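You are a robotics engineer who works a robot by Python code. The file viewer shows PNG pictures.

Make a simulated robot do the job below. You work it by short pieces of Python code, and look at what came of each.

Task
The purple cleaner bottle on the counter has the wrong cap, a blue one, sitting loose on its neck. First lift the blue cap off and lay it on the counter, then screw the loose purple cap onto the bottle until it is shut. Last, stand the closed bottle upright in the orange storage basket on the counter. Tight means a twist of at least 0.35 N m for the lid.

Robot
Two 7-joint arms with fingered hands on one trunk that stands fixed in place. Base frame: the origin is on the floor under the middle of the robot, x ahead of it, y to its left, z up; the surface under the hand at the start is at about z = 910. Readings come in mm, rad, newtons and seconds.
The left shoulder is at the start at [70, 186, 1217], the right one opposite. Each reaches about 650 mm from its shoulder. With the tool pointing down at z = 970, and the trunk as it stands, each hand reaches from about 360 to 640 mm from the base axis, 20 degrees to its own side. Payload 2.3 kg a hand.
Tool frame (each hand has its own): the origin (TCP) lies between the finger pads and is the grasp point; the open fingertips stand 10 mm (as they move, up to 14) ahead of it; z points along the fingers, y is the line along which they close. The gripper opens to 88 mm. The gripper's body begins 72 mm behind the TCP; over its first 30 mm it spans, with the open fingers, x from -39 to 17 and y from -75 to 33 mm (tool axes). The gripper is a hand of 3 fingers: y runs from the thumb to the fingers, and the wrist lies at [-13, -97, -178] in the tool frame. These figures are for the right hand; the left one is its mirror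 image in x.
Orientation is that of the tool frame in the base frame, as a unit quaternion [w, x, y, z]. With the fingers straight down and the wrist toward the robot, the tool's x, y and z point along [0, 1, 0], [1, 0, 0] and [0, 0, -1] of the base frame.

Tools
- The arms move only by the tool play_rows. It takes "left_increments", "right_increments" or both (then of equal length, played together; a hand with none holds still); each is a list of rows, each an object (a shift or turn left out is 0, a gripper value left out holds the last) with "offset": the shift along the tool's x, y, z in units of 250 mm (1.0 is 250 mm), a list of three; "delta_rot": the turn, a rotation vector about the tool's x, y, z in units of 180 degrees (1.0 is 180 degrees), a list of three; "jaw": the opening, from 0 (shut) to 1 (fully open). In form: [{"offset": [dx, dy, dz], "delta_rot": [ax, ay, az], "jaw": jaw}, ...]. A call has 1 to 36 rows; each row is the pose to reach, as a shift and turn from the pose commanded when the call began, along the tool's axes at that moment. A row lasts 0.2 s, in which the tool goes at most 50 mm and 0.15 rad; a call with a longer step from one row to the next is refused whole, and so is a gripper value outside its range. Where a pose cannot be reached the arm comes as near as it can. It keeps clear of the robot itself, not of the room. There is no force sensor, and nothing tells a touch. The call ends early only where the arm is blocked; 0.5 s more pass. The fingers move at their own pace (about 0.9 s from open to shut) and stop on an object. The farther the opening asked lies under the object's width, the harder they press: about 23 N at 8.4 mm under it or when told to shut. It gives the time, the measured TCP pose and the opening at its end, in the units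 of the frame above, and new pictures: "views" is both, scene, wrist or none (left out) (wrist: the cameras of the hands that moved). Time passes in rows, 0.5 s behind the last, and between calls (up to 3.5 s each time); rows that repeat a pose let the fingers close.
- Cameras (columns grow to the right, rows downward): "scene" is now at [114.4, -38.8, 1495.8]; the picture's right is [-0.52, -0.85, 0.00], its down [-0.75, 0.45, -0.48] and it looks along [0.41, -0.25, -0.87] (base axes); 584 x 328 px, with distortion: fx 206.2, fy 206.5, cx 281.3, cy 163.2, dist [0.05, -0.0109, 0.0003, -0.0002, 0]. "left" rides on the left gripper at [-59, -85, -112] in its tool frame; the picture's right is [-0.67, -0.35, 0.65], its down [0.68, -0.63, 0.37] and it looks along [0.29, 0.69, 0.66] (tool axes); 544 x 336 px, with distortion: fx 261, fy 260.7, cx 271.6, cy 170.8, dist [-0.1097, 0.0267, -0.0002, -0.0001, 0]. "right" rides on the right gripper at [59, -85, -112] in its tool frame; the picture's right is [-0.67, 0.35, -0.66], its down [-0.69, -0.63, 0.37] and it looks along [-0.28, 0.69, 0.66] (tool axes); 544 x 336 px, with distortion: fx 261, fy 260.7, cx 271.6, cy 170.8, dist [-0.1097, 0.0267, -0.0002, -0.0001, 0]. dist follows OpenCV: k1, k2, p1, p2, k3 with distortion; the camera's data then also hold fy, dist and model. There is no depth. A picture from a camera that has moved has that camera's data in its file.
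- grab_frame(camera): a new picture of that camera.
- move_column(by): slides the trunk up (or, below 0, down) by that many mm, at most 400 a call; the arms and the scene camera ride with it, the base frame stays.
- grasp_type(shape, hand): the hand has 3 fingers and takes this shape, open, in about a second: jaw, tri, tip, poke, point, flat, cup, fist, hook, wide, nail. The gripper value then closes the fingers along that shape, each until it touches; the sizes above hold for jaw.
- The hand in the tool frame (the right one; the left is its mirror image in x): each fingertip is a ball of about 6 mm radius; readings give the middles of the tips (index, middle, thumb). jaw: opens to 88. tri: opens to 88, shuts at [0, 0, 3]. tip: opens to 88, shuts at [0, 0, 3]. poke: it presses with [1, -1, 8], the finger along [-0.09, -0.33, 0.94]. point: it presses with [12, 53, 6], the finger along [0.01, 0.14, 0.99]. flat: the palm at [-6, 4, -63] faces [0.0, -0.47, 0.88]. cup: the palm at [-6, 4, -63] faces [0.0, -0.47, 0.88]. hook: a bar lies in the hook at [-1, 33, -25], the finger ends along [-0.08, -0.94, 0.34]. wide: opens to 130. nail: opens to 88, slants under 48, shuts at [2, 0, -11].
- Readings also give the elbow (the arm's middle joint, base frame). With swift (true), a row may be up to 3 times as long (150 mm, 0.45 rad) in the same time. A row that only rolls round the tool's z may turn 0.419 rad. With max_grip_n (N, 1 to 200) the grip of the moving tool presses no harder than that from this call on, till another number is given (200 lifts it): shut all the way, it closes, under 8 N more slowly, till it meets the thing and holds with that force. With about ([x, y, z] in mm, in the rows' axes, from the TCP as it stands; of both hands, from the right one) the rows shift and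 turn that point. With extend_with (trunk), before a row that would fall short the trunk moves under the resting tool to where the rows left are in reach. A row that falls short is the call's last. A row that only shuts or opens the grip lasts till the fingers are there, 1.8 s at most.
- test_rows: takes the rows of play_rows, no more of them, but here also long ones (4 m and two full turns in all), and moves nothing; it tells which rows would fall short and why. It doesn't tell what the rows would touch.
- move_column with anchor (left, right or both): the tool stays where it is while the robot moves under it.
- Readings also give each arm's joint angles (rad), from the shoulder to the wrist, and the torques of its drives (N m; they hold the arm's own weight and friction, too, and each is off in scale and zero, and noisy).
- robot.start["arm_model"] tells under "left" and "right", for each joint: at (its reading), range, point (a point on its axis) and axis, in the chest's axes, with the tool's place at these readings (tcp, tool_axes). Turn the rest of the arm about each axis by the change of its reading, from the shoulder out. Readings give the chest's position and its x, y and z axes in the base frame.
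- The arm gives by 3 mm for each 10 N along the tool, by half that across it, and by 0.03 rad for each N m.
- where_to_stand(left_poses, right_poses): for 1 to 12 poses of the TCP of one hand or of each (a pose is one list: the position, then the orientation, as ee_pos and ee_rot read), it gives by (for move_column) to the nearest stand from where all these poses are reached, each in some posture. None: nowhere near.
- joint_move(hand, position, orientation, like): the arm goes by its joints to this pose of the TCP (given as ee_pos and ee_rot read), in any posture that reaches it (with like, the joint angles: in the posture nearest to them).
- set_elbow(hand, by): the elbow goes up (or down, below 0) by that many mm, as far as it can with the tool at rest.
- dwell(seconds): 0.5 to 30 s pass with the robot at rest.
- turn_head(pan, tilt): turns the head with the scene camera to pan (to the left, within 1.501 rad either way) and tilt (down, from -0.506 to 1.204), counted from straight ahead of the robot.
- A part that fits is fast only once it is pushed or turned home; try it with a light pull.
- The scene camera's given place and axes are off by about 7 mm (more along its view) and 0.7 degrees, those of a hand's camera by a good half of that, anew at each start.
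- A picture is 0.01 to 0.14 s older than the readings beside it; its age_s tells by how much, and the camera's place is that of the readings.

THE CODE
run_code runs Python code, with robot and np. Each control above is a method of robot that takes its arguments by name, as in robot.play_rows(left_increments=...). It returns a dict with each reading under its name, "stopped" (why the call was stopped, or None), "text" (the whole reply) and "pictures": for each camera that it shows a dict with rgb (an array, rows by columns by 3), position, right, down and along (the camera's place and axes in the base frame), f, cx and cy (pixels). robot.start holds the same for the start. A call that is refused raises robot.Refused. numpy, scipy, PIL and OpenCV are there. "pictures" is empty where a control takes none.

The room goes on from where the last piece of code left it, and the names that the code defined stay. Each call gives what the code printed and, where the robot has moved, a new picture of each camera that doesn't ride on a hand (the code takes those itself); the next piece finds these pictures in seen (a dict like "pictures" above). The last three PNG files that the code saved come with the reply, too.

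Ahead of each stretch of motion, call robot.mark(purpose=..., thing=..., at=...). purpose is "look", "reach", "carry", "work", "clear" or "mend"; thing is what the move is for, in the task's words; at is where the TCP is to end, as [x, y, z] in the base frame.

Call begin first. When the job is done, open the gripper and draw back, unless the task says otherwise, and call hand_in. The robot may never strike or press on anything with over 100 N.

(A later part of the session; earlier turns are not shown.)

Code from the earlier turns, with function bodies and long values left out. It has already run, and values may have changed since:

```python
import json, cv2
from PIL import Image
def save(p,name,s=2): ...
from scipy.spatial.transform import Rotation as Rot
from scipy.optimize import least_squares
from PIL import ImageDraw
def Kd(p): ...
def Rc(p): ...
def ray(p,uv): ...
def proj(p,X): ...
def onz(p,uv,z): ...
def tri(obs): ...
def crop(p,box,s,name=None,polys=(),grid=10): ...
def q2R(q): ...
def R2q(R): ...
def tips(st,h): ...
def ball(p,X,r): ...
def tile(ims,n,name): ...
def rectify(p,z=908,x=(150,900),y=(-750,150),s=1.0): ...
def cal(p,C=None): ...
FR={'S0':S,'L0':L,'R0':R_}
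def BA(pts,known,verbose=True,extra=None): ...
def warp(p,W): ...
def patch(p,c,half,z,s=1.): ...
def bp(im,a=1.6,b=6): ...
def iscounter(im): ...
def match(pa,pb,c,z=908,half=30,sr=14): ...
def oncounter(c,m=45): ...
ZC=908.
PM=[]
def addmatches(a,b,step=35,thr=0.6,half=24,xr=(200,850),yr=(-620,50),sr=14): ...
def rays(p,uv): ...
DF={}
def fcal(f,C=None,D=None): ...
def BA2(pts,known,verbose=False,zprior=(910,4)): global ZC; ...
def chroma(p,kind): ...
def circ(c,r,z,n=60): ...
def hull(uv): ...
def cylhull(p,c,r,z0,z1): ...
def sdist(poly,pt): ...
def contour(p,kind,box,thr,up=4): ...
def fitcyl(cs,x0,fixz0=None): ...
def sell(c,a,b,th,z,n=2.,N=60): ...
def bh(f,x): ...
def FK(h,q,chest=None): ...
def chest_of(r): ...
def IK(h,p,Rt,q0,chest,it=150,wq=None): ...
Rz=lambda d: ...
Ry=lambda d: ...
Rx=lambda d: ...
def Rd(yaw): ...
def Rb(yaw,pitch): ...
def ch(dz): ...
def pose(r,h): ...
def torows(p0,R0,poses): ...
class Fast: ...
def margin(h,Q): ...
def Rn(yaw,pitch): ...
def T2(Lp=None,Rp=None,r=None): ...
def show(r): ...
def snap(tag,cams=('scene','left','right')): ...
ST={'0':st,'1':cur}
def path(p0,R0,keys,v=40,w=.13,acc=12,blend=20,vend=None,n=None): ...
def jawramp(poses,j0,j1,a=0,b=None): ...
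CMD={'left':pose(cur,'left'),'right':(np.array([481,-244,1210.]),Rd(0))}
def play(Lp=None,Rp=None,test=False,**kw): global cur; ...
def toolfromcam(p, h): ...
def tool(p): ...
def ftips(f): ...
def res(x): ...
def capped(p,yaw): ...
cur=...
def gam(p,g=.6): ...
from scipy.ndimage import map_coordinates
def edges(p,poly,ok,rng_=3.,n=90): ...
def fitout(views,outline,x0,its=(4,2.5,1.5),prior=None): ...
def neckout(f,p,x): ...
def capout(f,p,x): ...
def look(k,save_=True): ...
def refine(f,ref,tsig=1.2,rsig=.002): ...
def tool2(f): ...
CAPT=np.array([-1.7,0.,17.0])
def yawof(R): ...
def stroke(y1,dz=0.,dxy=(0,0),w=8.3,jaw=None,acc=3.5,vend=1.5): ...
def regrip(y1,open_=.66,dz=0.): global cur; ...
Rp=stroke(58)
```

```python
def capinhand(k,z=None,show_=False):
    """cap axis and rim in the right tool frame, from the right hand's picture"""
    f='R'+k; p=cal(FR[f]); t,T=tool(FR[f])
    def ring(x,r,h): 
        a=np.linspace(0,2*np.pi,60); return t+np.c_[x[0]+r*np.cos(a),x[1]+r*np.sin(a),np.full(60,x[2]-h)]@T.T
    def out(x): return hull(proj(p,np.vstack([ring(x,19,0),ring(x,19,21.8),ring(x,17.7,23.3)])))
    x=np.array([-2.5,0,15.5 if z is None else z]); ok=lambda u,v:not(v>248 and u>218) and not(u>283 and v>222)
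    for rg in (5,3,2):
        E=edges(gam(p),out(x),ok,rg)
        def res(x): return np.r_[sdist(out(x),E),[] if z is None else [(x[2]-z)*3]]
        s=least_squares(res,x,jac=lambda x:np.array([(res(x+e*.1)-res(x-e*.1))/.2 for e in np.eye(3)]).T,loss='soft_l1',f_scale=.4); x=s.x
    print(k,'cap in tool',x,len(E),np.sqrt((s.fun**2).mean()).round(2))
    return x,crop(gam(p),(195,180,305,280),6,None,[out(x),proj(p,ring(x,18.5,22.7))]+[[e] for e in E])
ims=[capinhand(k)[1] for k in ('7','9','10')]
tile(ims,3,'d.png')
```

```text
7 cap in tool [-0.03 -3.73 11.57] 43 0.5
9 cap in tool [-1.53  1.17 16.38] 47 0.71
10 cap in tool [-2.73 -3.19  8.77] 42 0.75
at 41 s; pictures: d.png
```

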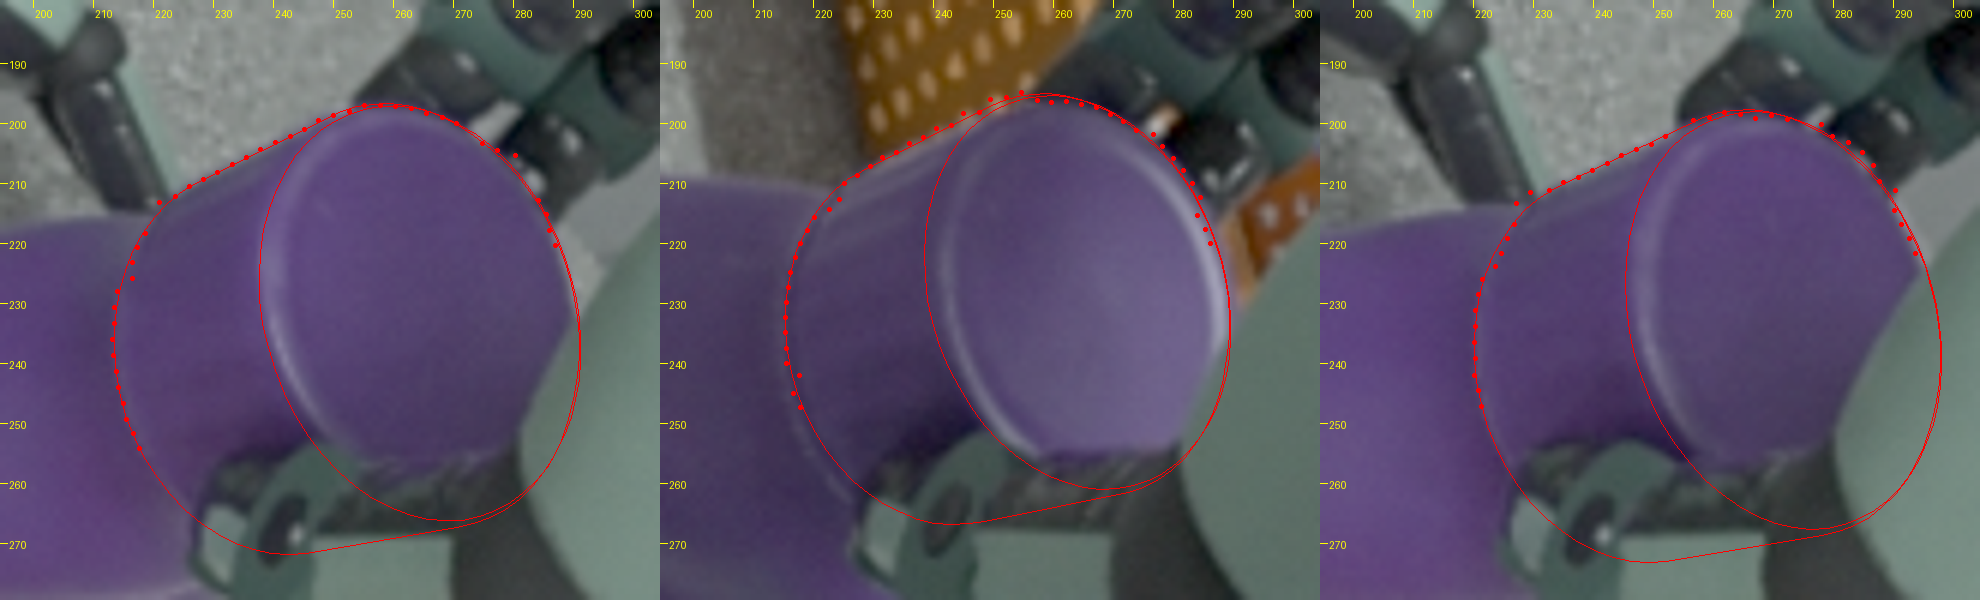

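```python
for a,b in [('R6','R10'),('S6','S10')]: addmatches(a,b,step=30,half=20)
refine('R10',['R6']);refine('S10',['S6'])
t,T=tool2('R10'); print(t,t+T@[-4.7,.4,14.3])
def body(f,c=(478.5,-249.5)):
    return [hull(proj(fcal(f),np.vstack([sell(c,49.1,30.3,.1,z,2.42) for z in (ZC+3,1070)])))]
tile([crop(gam(fcal(f)),(70,170,310,320),4,None,body(f)) for f in ('R7','R8','R10')]+[crop(gam(fcal('S10')),(235,55,315,155),6,None,body('S10'))],2,'d.png')
tile([crop(gam(fcal(f)),(150,0,480,336),2) for f in ('L6','L9','L10')],3,'e.png')
```

```text
R6 R10 15 [ 0.85 -1.55] [0.28 0.36]
S6 S10 74 [ 0.21 -0.05] [0.29 0.31]
R10 15 [-0.3   1.8   0.03] [-0.03  0.02 -0.02] rms 0.1545
S10 74 [ 0.26  0.22 -0.04] [-0.01  0.03 -0.01] rms 0.066
[ 477.06 -247.88 1154.63] [ 481.18 -249.99 1140.3 ]
at 41 s; pictures: d.png, e.png
```

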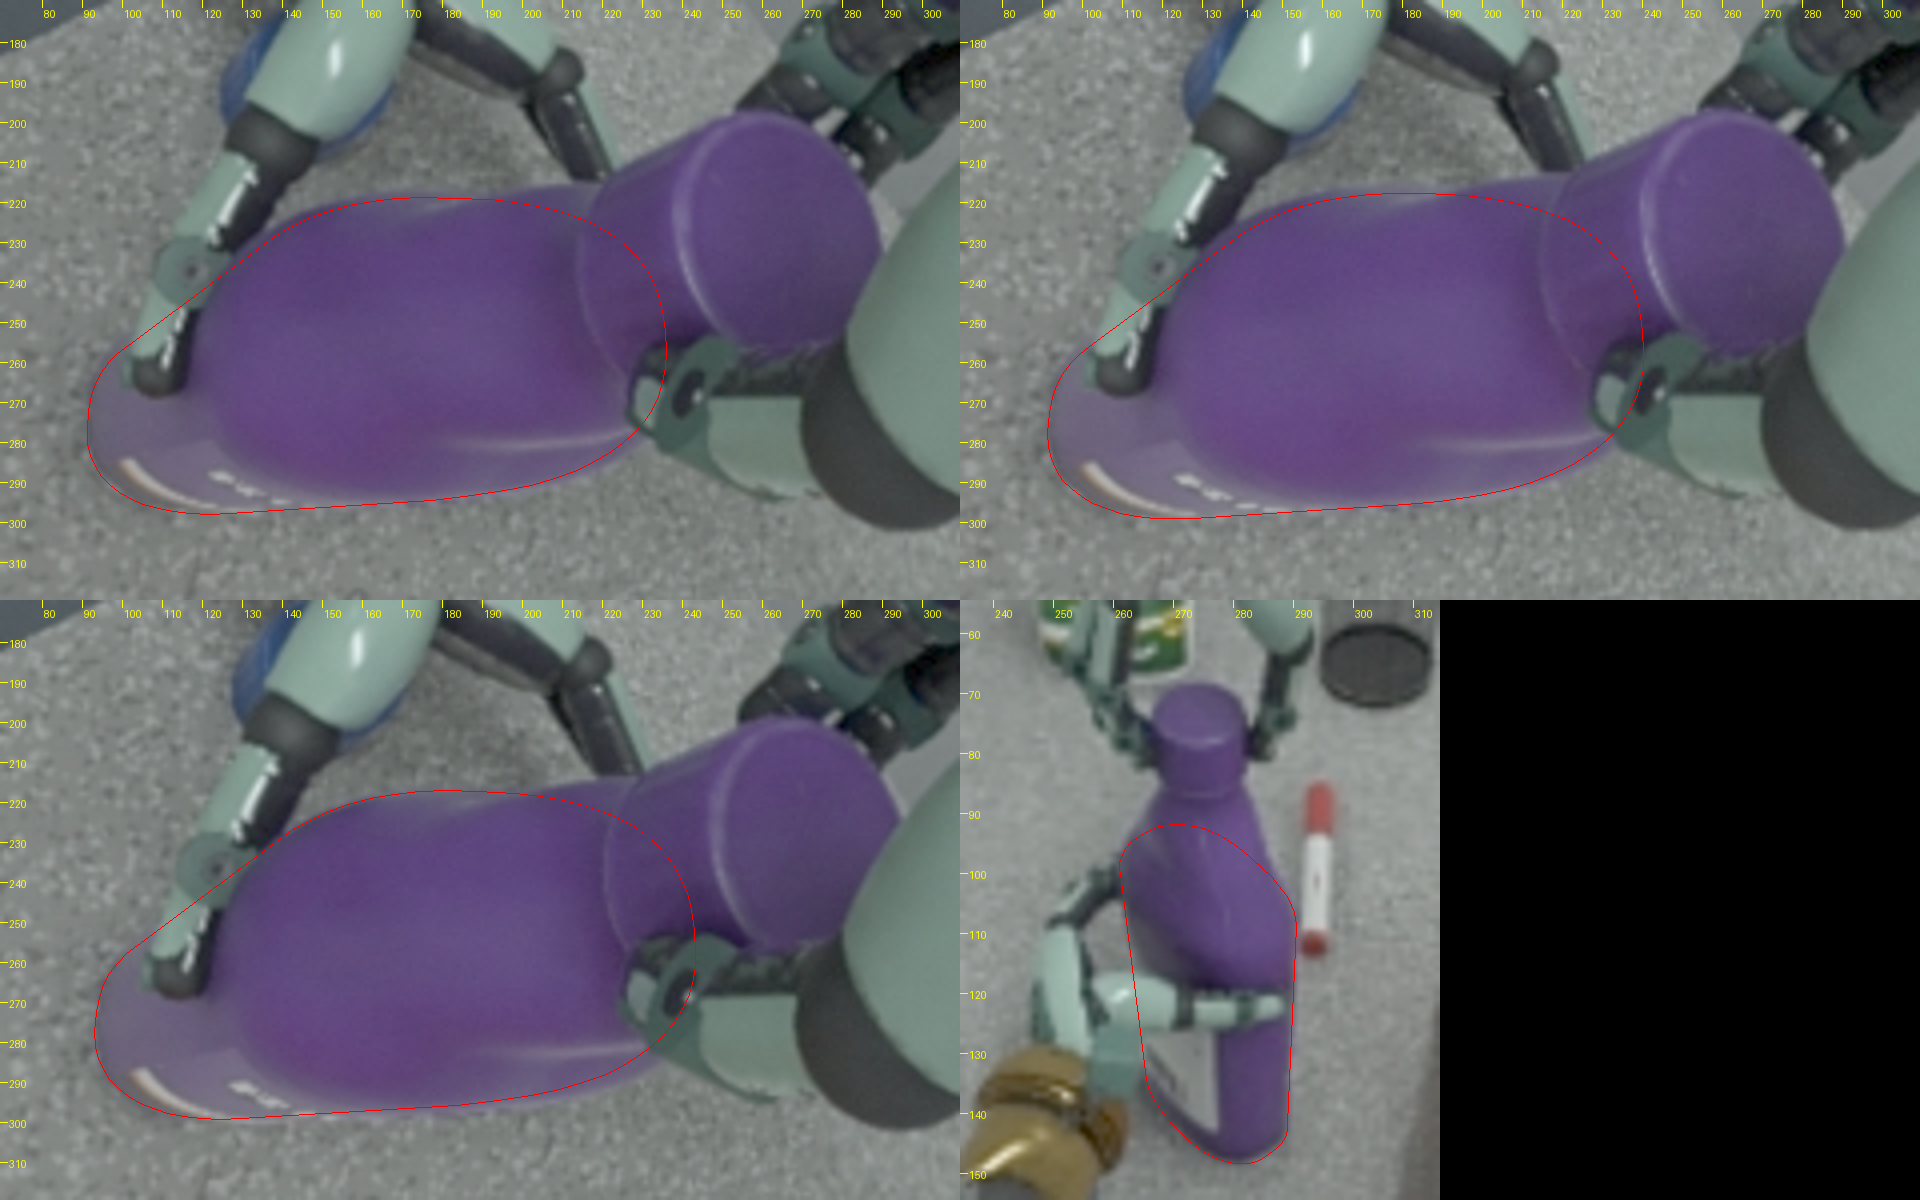

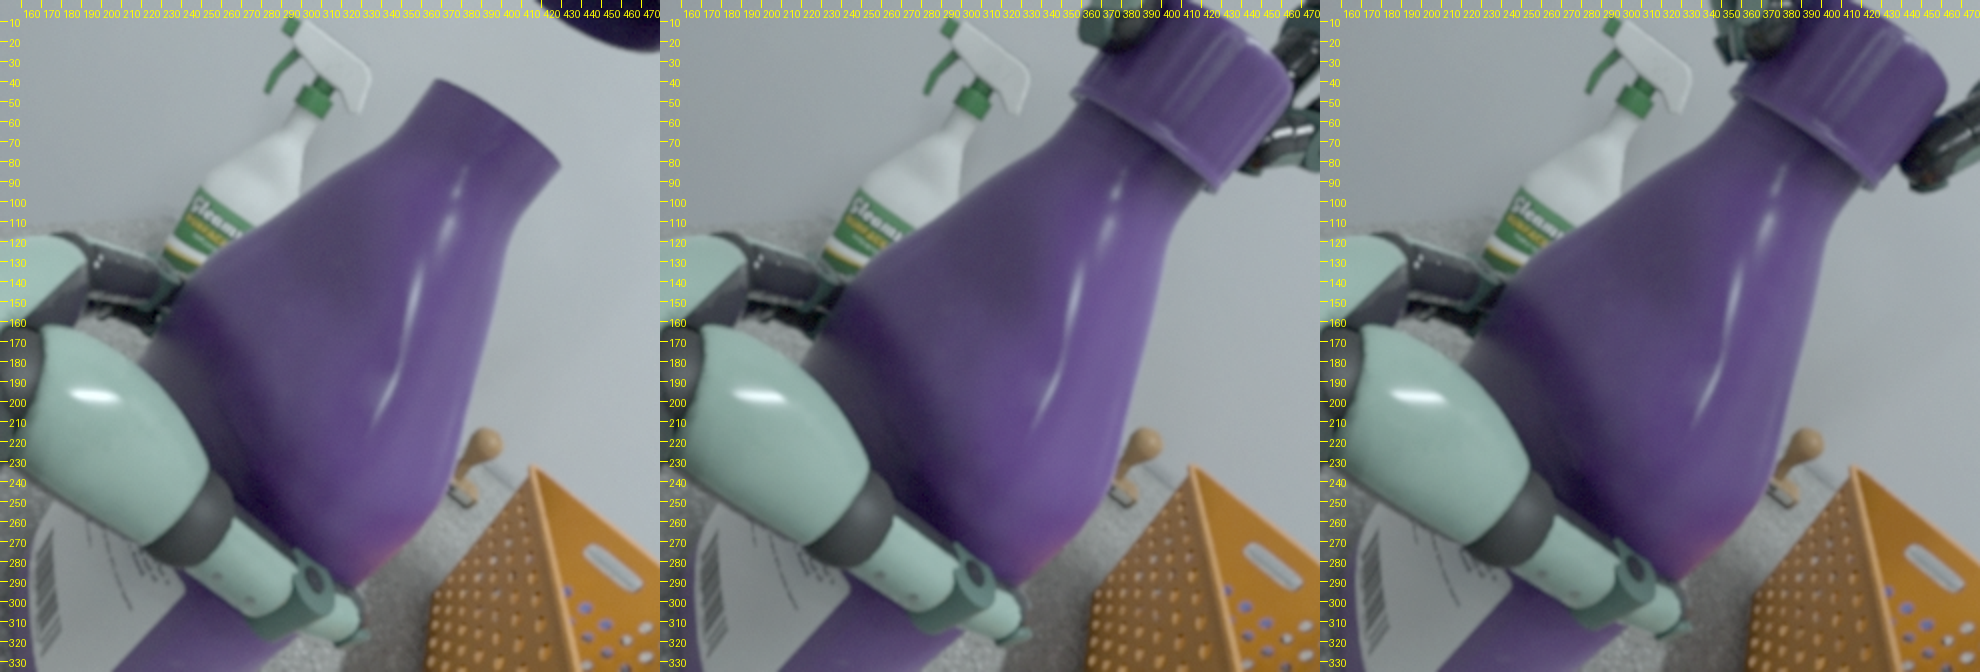

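```python
CAPT=np.array([-4.2,0.3,14.3])
Rp=stroke(-92,dz=-1.7)
if play(None,Rp,test=True):
    robot.mark(purpose='work',thing='purple cap',at=Rp[-1][0].tolist())
    play(None,Rp); print(cur['stopped']); look('11')
    print('L rot by reading',np.degrees(Rot.from_matrix(pose(cur,'left')[1]@CMD['left'][1].T).as_rotvec()))
```

```text
20 rows: every row is in reach
right err [ 0.41 -3.9   1.29] rot(deg, base) [-0.12 -0.23 -0.06]
20 rows ["right joints allow a turn about the tool's z of: [0.175, -2.793]"]
None
R tcp [ 487.63 -250.72 1154.19] rim [ 483.52 -250.88 1139.86] off [ 0.95 -3.82  3.28] rot [-0.06 -0.37 -0.04] | L tcp [ 477.61 -248.71 1046.  ] off [-3.28  1.93  2.25] rot [-0.07 -1.1  -0.44]
   Rq [2.276, -0.115, -0.054, 0.88, -0.534, -1.466, 1.735] tq [7.19, -0.04, 0.77, -0.44, 0.78, -1.15, -0.17] w 16.2 [[5.8, 6.4, 0.3], [-9.0, 14.8, 1.6], [10.1, 3.5, -4.4]]
   Lq [0.899, -0.319, 1.97, 0.841, -0.375, 0.246, -0.62] tq [6.94, -2.22, 3.22, 1.06, 0.1, 0.73, 0.39] w 93.0 [[-6.6, 52.0, 1.2], [9.0, 52.0, 1.6], [2.0, -54.6, -0.8]] chest [6.0, -1.2, 1217.9]
L rot by reading [-0.05 -1.19 -0.46]
at 45 s; pictures: scene, d.png
```

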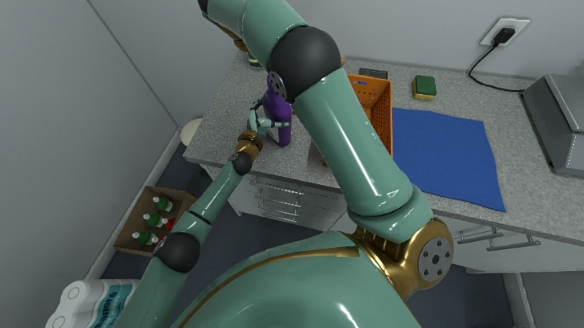

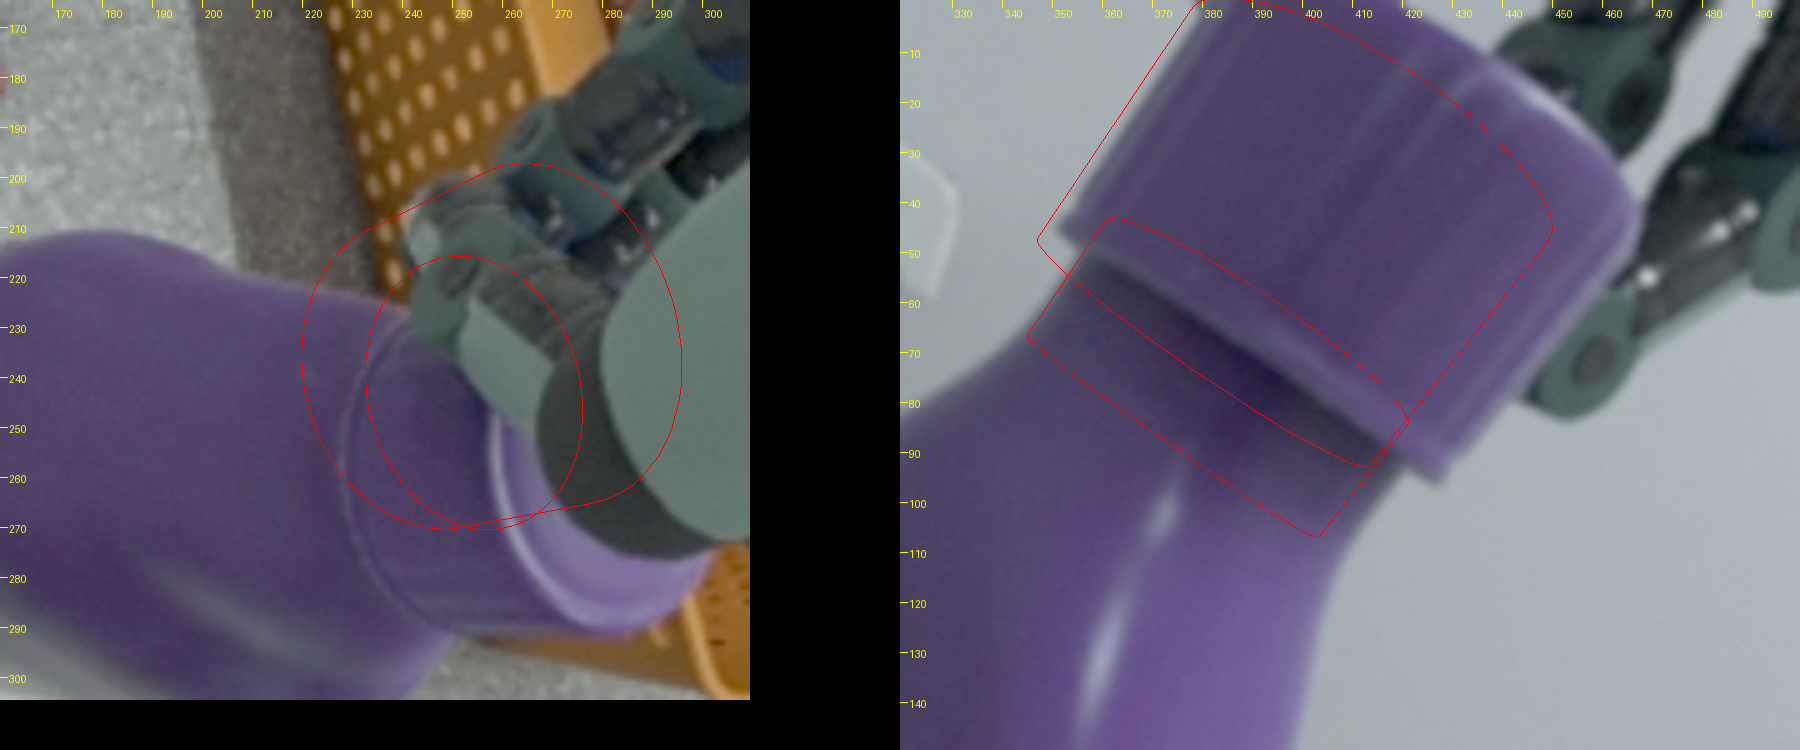

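```python
# bottle profile (half width along the long axis, against height) and the cap's rim height, in the left pictures
def sil(f,box=(225,30,440,300)):
    im=FR[f]['rgb'].astype('f4'); m=chroma(FR[f],'all'); return m
def rimpts(f,guess):
    return guess
def leftedge(f,pts_,rg=7):
    """snap a polyline to the strongest edge"""
    poly=np.array(pts_,float); d=np.r_[0,np.cumsum(np.linalg.norm(np.diff(poly,axis=0),axis=1))]; s=np.arange(1,d[-1]-1,2.)
    g=lambda s:np.c_[np.interp(s,d,poly[:,0]),np.interp(s,d,poly[:,1])]
    c=g(s);t=g(s+1)-g(s-1);t/=np.linalg.norm(t,axis=1)[:,None];nn=np.c_[t[:,1],-t[:,0]]
    im=cv2.GaussianBlur(FR[f]['rgb'].astype('f4').mean(2),(0,0),.7);u=np.arange(-rg,rg,.05);o=[]
    for ci,ni in zip(c,nn):
        q=ci+u[:,None]*ni; pr=map_coordinates(im,[q[:,1],q[:,0]],order=3); o.append(q[np.abs(np.gradient(pr)).argmax()])
    return np.array(o)
def upright(f,c=(479,-250),z=(1085,1175),hw=45,s=.125):
    """picture on the vertical plane through the neck, facing the camera"""
    p=fcal('L6'); p=dict(p); p['rgb']=gam(FR[f],.7)['rgb']
    v=np.r_[np.array(c)-p['position'][:2],0]; v/=np.linalg.norm(v); e=np.array([v[1],-v[0],0])
    A,Z=np.meshgrid(np.arange(-hw,hw,s),np.arange(z[1],z[0],-s))
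    Wd=np.r_[c,0]+A[...,None]*e+Z[...,None]*[0,0,1]
    return np.clip(warp(p,Wd),0,255).astype('u1')
def profile(f,s=.125):
    im=upright(f).astype('f4'); m=(im[...,2]-im[...,1]); g=cv2.GaussianBlur(im[...,1],(0,0),1.5)
    bg=np.median(g[:300,-30:]); thr=(bg+np.median(g[330:380,300:420]))/2+8
    out=[]
    for i in range(g.shape[0]):
        row=g[i]<thr; j=360
        a=j
        while a>0 and row[a]: a-=1
        b=j
        while b<len(row)-1 and row[b]: b+=1
        out.append((1175-i*s,a*s-45,b*s-45))
    return np.array(out)
import matplotlib; matplotlib.use('Agg'); import matplotlib.pyplot as plt
def rimheight(f):
    P6=profile('L6'); P=profile(f)
    k=(P[:,0]>1103)&(P[:,0]<1131)
    # scale, height shift and side shift that lay this outline on the bare bottle's
    def res(x):
        z=(P[k,0]-1130)/x[0]+1130+x[1]; o=[]
        for j in (1,2): o.append(P[k,j]/x[0]+x[2]+x[3]*(z-1130)-np.interp(z,P6[::-1,0],P6[::-1,j]))
        return np.concatenate(o)
    x=least_squares(res,[1,0,0,0],loss='soft_l1',f_scale=.2).x
    w=P[:,2]-P[:,1]; kk=np.where((P[:,0]>1133)&(P[:,0]<1146))[0]; wn=np.median(w[(P[:,0]>1133)&(P[:,0]<1136)])
    i=kk[w[kk]>wn+2.2].max(); zr=(P[i,0]-1130)/x[0]+1130+x[1]
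    print(f,'fit',x.round(3).tolist(),'rim z',round(zr,2)); return zr
for f in ('L8','L9','L10','L11'): rimheight(f)
tile([Image.fromarray(upright(f)).resize((480,480)) for f in ('L8','L9','L10','L11')],4,'d.png')
save(FR['R11'],'e.png')
```

```text
Traceback (most recent call last):
  File "code39", line 35, in <module>
    import matplotlib; matplotlib.use('Agg'); import matplotlib.pyplot as plt
    ^^^^^^^^^^^^^^^^^
ModuleNotFoundError: No module named 'matplotlib'
at 45 s; pictures: none, as the robot has not moved
```

```python
def rimheight(f):
    P6=profile('L6'); P=profile(f)
    k=(P[:,0]>1103)&(P[:,0]<1131)
    def res(x):
        z=(P[k,0]-1130)/x[0]+1130+x[1]; o=[]
        for j in (1,2): o.append(P[k,j]/x[0]+x[2]+x[3]*(z-1130)-np.interp(z,P6[::-1,0],P6[::-1,j]))
        return np.concatenate(o)
    s=least_squares(res,[1,0,0,0],loss='soft_l1',f_scale=.2); x=s.x
    w=P[:,2]-P[:,1]; kk=np.where((P[:,0]>1133)&(P[:,0]<1146))[0]; wn=np.median(w[(P[:,0]>1133)&(P[:,0]<1136)])
    i=kk[w[kk]>wn+2.2].max(); zr=(P[i,0]-1130)/x[0]+1130+x[1]
    print(f,'fit',x.round(3).tolist(),'rms',np.sqrt((s.fun**2).mean()).round(2),'rim z',round(zr,2)); return zr
for f in ('L8','L9','L10','L11'): rimheight(f)
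tile([Image.fromarray(upright(f)).resize((480,480)) for f in ('L8','L9','L10','L11')],4,'d.png')
save(FR['R11'],'e.png')
```

```text
L8 fit [0.99, 0.207, 0.316, 0.003] rms 1.48 rim z 1140.43
L9 fit [0.984, 0.184, -0.014, 0.006] rms 2.17 rim z 1138.82
L10 fit [0.989, 0.141, 0.5, 0.015] rms 2.35 rim z 1138.86
L11 fit [1.086, 2.463, 0.534, 0.03] rms 8.19 rim z 1140.29
at 45 s; pictures: d.png, e.png
```

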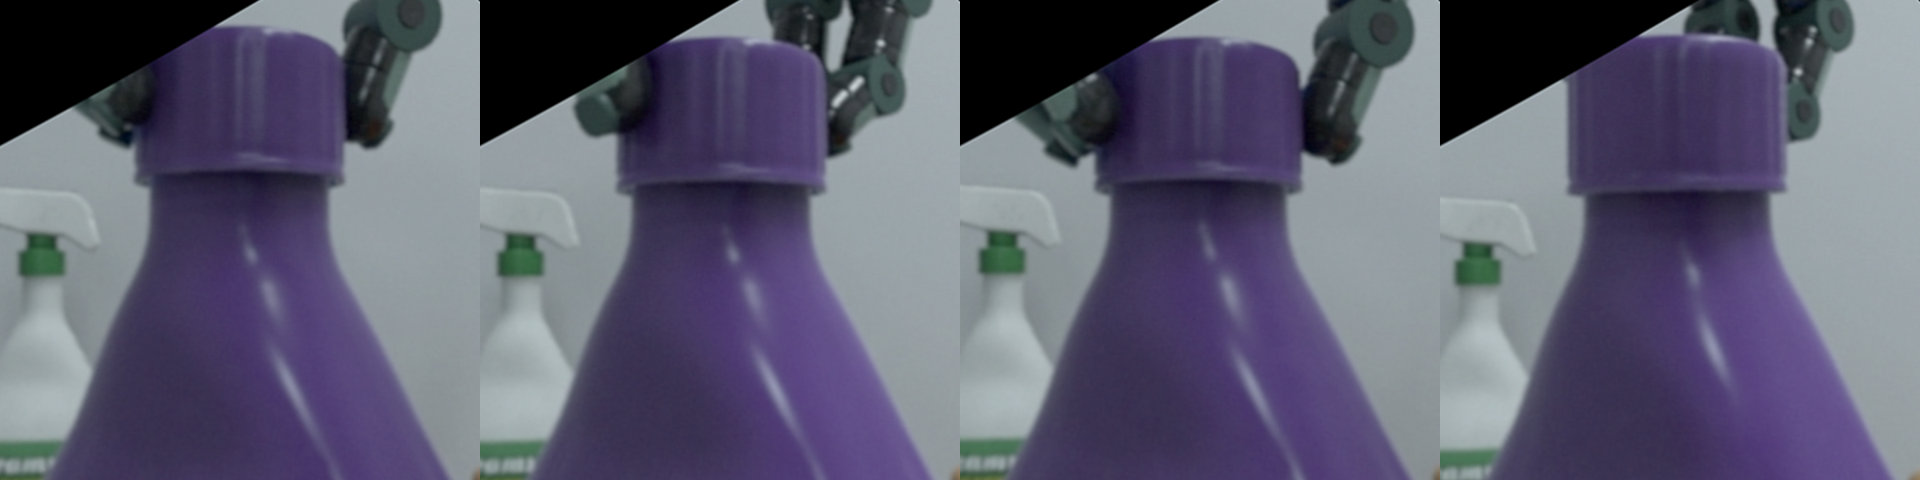

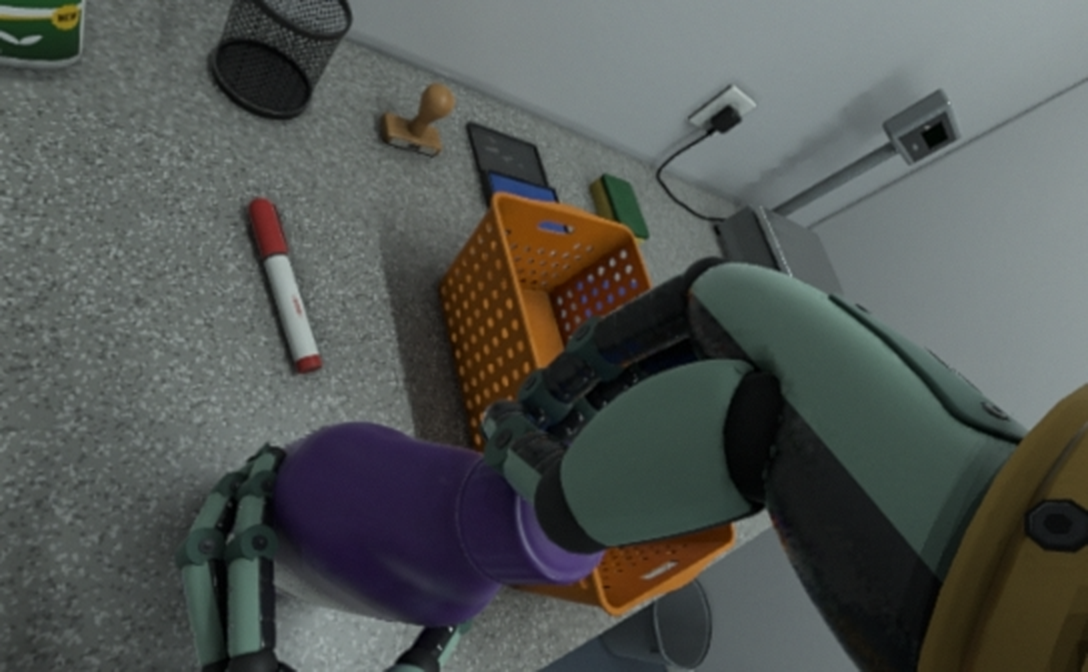

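```python
def rollback(y1,c,open_=.74):
    """open while bringing the grip's middle to c (command frame), then roll back about it"""
    global cur
    p0,R0=CMD['right']; y0=yawof(R0); d=y1-y0; c0=p0+R0@CAPT
    off=(R0.T@(np.array(c)-c0)/250).tolist()
    N=int(np.ceil(abs(d)/15)); s=np.linspace(0,1,N+1)[1:]; s=.5*s+.5*(3*s**2-2*s**3)
    rows=[{'offset':(np.array(off)*k).tolist(),'jaw':j} for k,j in ((.3,.3),(.7,.5),(1,open_),(1,open_))]
    rows+=[{'offset':off,'delta_rot':[0,0,-d*k/180],'jaw':open_} for k in s]
    cur=robot.play_rows(right_increments=rows,about=[float(CAPT[0]),float(CAPT[1]),0.])
    R=Rd(y1); CMD['right']=(np.array(c)-R@CAPT,R)
    p,Rm=pose(cur,'right'); print('rollback',cur['stopped'],len(rows),'err',p-CMD['right'][0],np.degrees(Rot.from_matrix(Rm@R.T).as_rotvec()),cur['right_gripper_width'])
CAPT=np.array([-1.7,0.,15.])
cz=(CMD['right'][0]+CMD['right'][1]@CAPT)[2]; print(cz)
c=np.array([481.3,-246.5,cz+.5])
robot.mark(purpose='mend',thing='purple cap',at=(c-Rd(58)@CAPT).tolist())
rollback(58,c); look('12')
rimheight('L12')
tile([Image.fromarray(upright(f)).resize((480,480)) for f in ('L8','L9','L10','L12')],4,'e.png')
```

```text
1135.9056382545741
rollback None 14 err [-2.26 -3.5   1.39] [ 0.5   0.09 -0.16] 65.0
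R tcp [ 477.07 -249.   1153.91] rim [ 478.48 -249.78 1138.9 ] off [-2.79 -3.4   2.5 ] rot [ 0.48  0.08 -0.16] | L tcp [ 480.92 -250.14 1043.75] off [ 0.03  0.5  -0.  ] rot [ 0.09  0.12 -0.05]
   Rq [2.218, 0.789, 0.874, 1.033, -0.564, -1.239, -0.983] tq [8.3, -2.59, 2.89, -1.14, 0.21, 0.15, 0.04] w 65.0 [[5.5, 38.9, 4.6], [-9.8, 38.0, 3.7], [0.2, -39.3, 3.0]]
   Lq [0.913, -0.319, 1.951, 0.838, -0.335, 0.262, -0.613] tq [7.76, -3.68, 2.01, 2.91, -0.26, -0.52, 0.02] w 85.1 [[-4.2, 49.9, 1.4], [10.5, 50.1, 2.0], [-0.7, -53.1, -0.8]] chest [6.5, -4.1, 1218.3]
L12 fit [0.818, 0.466, 6.198, 0.148] rms 10.14 rim z 1141.32
at 49 s; pictures: scene, d.png, e.png
```

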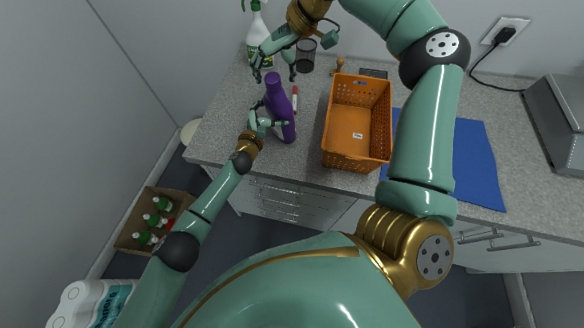

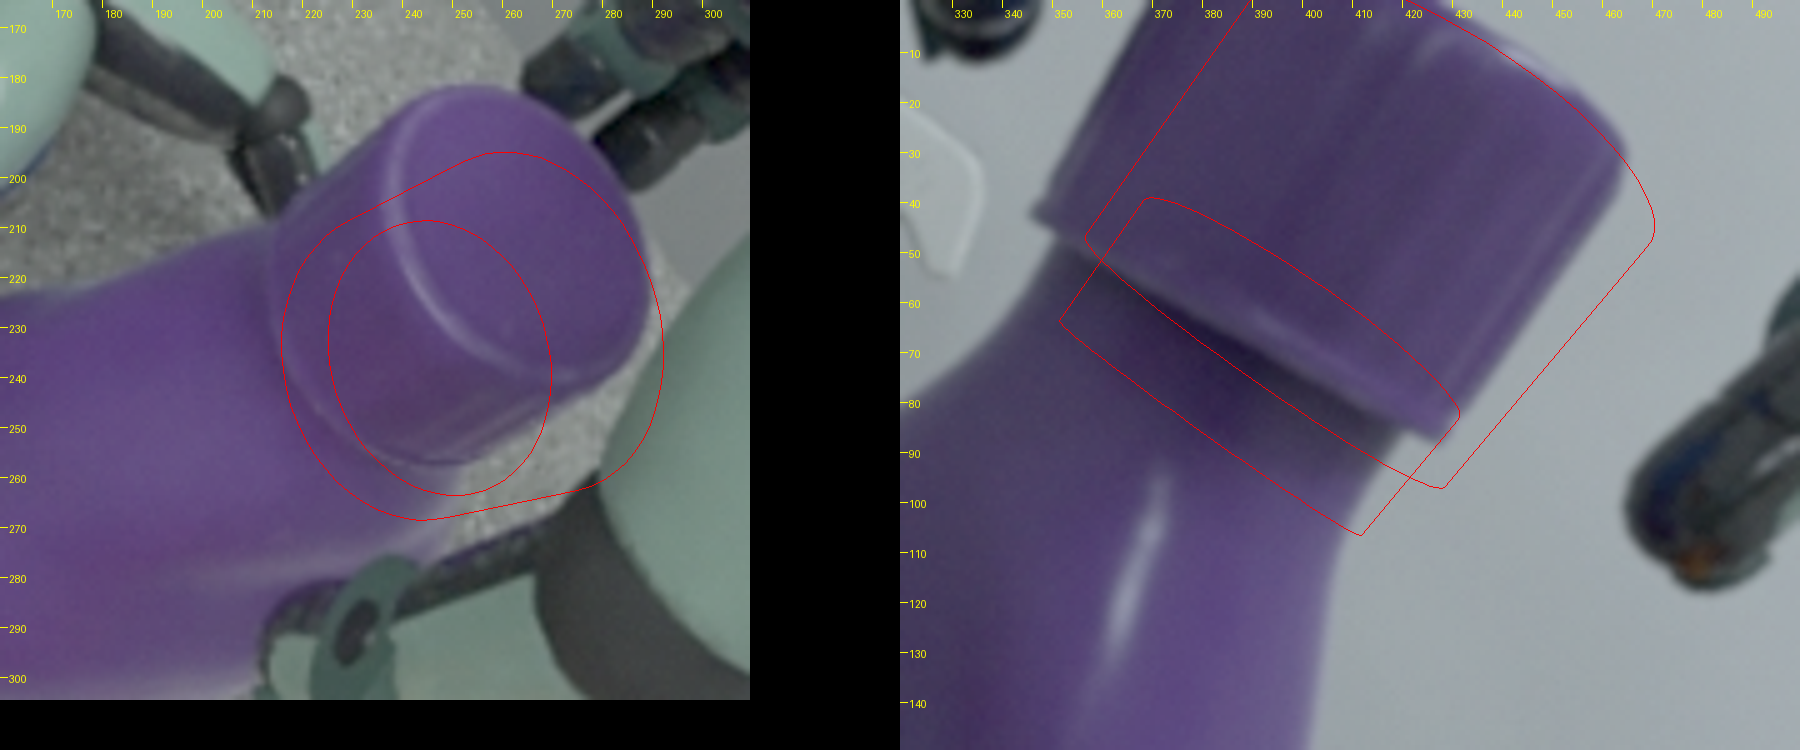

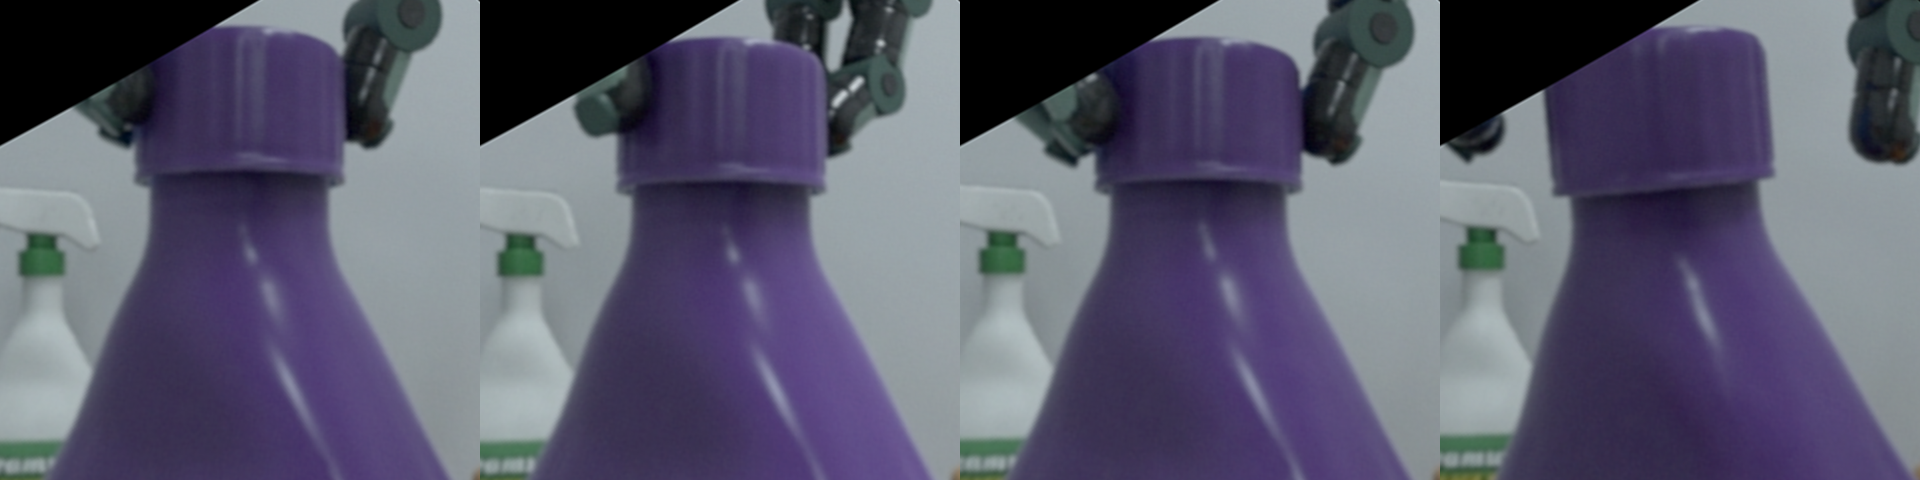

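```python
snap('12b'); ST['12b']=cur
save(gam(FR['R12b'],.8),'a.png'); save(gam(FR['L12b'],.8),'b.png'); 
tile([crop(gam(FR[f]),(235,50,315,160),8) for f in ('S10','S12','S12b')],3,'c.png')
print(np.abs(FR['L12b']['rgb'].astype(int)-FR['L12']['rgb']).mean())
```

```text
10.906104108309991
at 49 s; pictures: a.png, b.png, c.png
```

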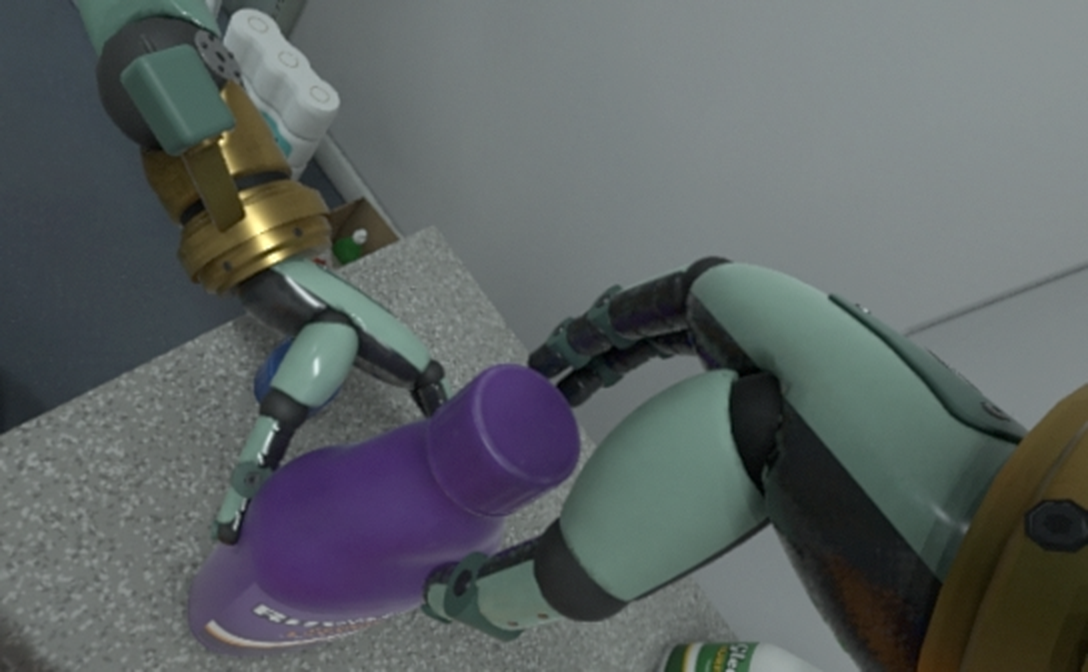

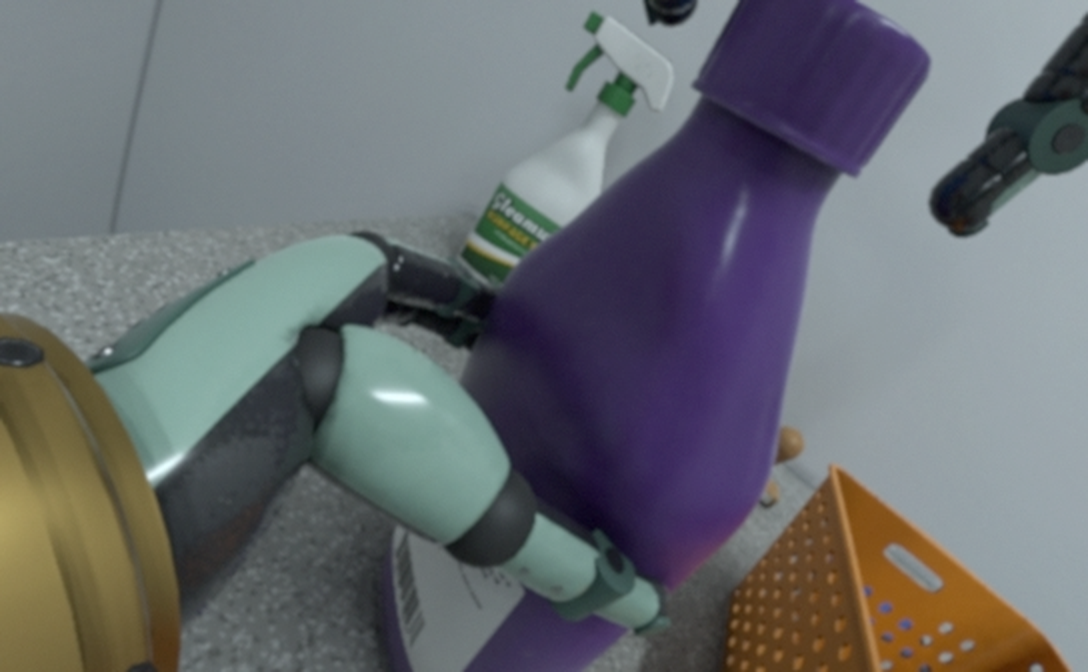

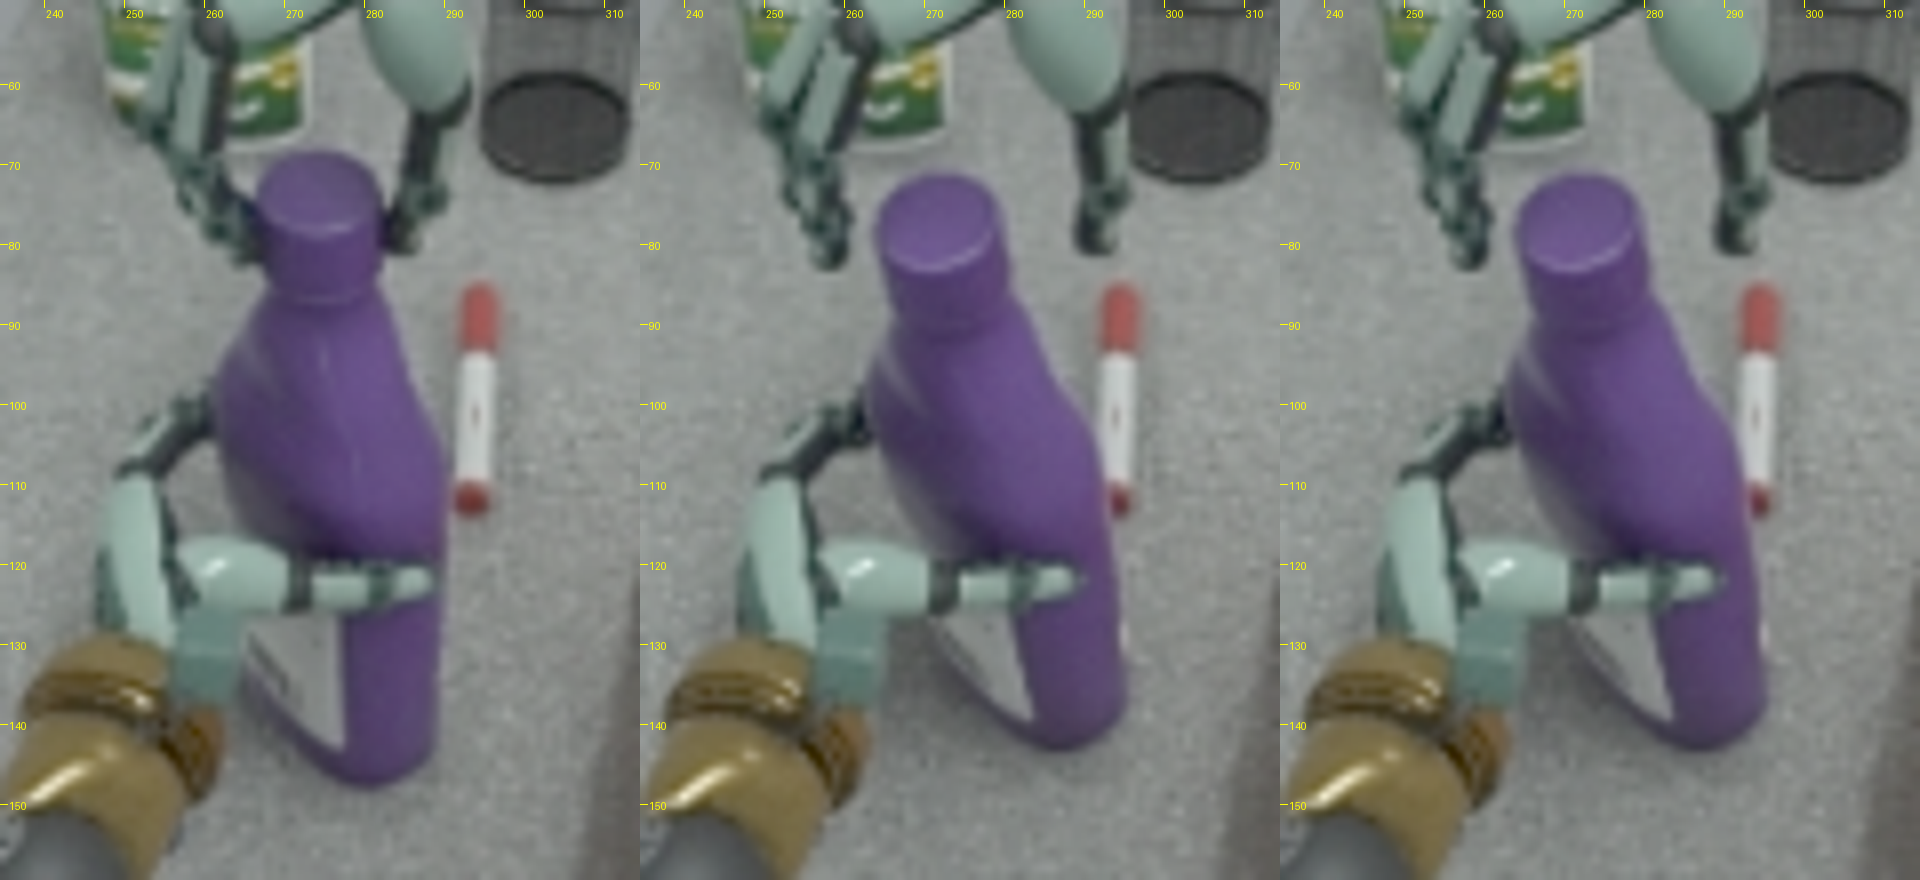

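```python
del FR['L12'],FR['R12'],FR['S12']
for c in 'LRS': FR[c+'12']=FR.pop(c+'12b')
for a,b in [('R6','R12'),('S6','S12')]: addmatches(a,b,step=30,half=20)
refine('R12',['R6']);refine('S12',['S6'])
def bR(x): return Rot.from_rotvec(np.radians([x[3],x[4],0])).as_matrix()@Rz(x[5])
def bpts(x,loc): return np.array(x[:3])+loc@bR(x).T      # x[:3]: middle of the cap's lower rim
def capmodel(): return np.vstack([circ((0,0),19.3,0),circ((0,0),19,21.8),circ((0,0),17.7,23.3)])
def bodymodel(h): return np.vstack([sell((0,0),49.1,30.3,0,z-h,2.42) for z in (3,159)])
def out2(f,p,x):
    if f.endswith('c'): return hull(proj(p,bpts(x,capmodel())))
    return hull(proj(p,bpts(x,bodymodel(226.5))))
def fitb(k,x0,oks,its=(6,4,2.5,1.5)):
    x=np.array(x0,float); Fc={f:gam(fcal(f[0]+k)) for f in oks}
    for rg in its:
        E={f:edges(Fc[f],out2(f,Fc[f],x),ok,rg*sc) for f,(ok,sc) in oks.items()}
        def res(x): return np.concatenate([sdist(out2(f,Fc[f],x),E[f]) for f in oks if len(E[f])])
        s=least_squares(res,x,jac=lambda x:np.array([(res(x+e*.1)-res(x-e*.1))/.2 for e in np.eye(len(x))]).T,loss='soft_l1',f_scale=.4); x=s.x
    print(x,{f:(len(E[f]),round(float(np.sqrt((sdist(out2(f,Fc[f],x),E[f])**2).mean())),2)) for f in oks if len(E[f])})
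    print('base middle',bpts(x,np.array([[0,0,-226.5]]))[0]); return x,E,Fc
oks={'Rc':(lambda u,v:True,1),'Lc':(lambda u,v:(u-346)*.5-(v-43)*.87>3,1.3),'Sc':(lambda u,v:v<86,.4),
     'Rb':(lambda u,v:(v>280 and u<205),1),'Sb':(lambda u,v:(u>288 and v>114) or v>130,.4),'Lb':(lambda u,v:(v>270 and u<215) or (v>255 and u>335),1.3)}
b12,E,Fc=fitb('12',[477,-243.5,1139,-7,0,5],oks)
tile([crop(Fc[c+'c'],b,s,None,[out2(f,Fc[f],b12) for f in (c+'c',c+'b')]+[[e] for f in (c+'c',c+'b') for e in E[f]]) for c,b,s in [('R',(85,170,300,336),3),('L',(180,0,480,336),2),('S',(245,60,310,155),6)]],3,'a.png')
def handplane(fr,fl,x=0.):
    t,T=tool(FR[fl]); s=.25; Y,Z=np.meshgrid(np.arange(-90,90,s),np.arange(-100,50,s))
    Wd=t+Y[...,None]*T[:,1]+Z[...,None]*T[:,2]+x*T[:,0]
    im=Image.fromarray(np.clip(warp(gam(fcal(fr)),Wd),0,255).astype('u1')); d=ImageDraw.Draw(im)
    for y in range(-80,90,20): d.text(((y+90)/s,2),str(y),fill=(255,255,0)); d.line([((y+90)/s,0),((y+90)/s,8)],fill=(255,255,0))
    for z in range(-80,50,20): d.text((10,(z+100)/s),str(z),fill=(255,255,0)); d.line([(0,(z+100)/s),(8,(z+100)/s)],fill=(255,255,0))
    return im,d,t,T
ims=[]
for k,c in (('5',(480.3,-244.8)),('6',(478.5,-249.5))):
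    im,d,t,T=handplane('R'+k,'L'+k,-3)
    q=(sell(c,49.1,30.3,.1,1045,2.42)-t)@T; d.line([((a+90)*4,(b+100)*4) for _,a,b in q],fill=(255,0,0)); ims.append(im)
tile(ims,2,'b.png')
```

```text
R6 R12 10 [ 0.72 -0.48] [0.45 0.39]
S6 S12 69 [ 0.14 -0.3 ] [0.39 0.29]
R12 10 [ 0.34  0.63 -0.09] [-0.02  0.08 -0.  ] rms 0.138
S12 69 [ 0.37  0.24 -0.14] [ 0.    0.02 -0.01] rms 0.0765
[ 476.53 -243.28 1139.15   -8.1    -0.73    2.5 ] {'Rc': (64, 0.69), 'Lc': (38, 0.51), 'Sc': (62, 0.17), 'Rb': (23, 0.68), 'Sb': (13, 0.31), 'Lb': (15, 0.83)}
base middle [ 479.39 -275.18  914.93]
at 49 s; pictures: a.png, b.png
```

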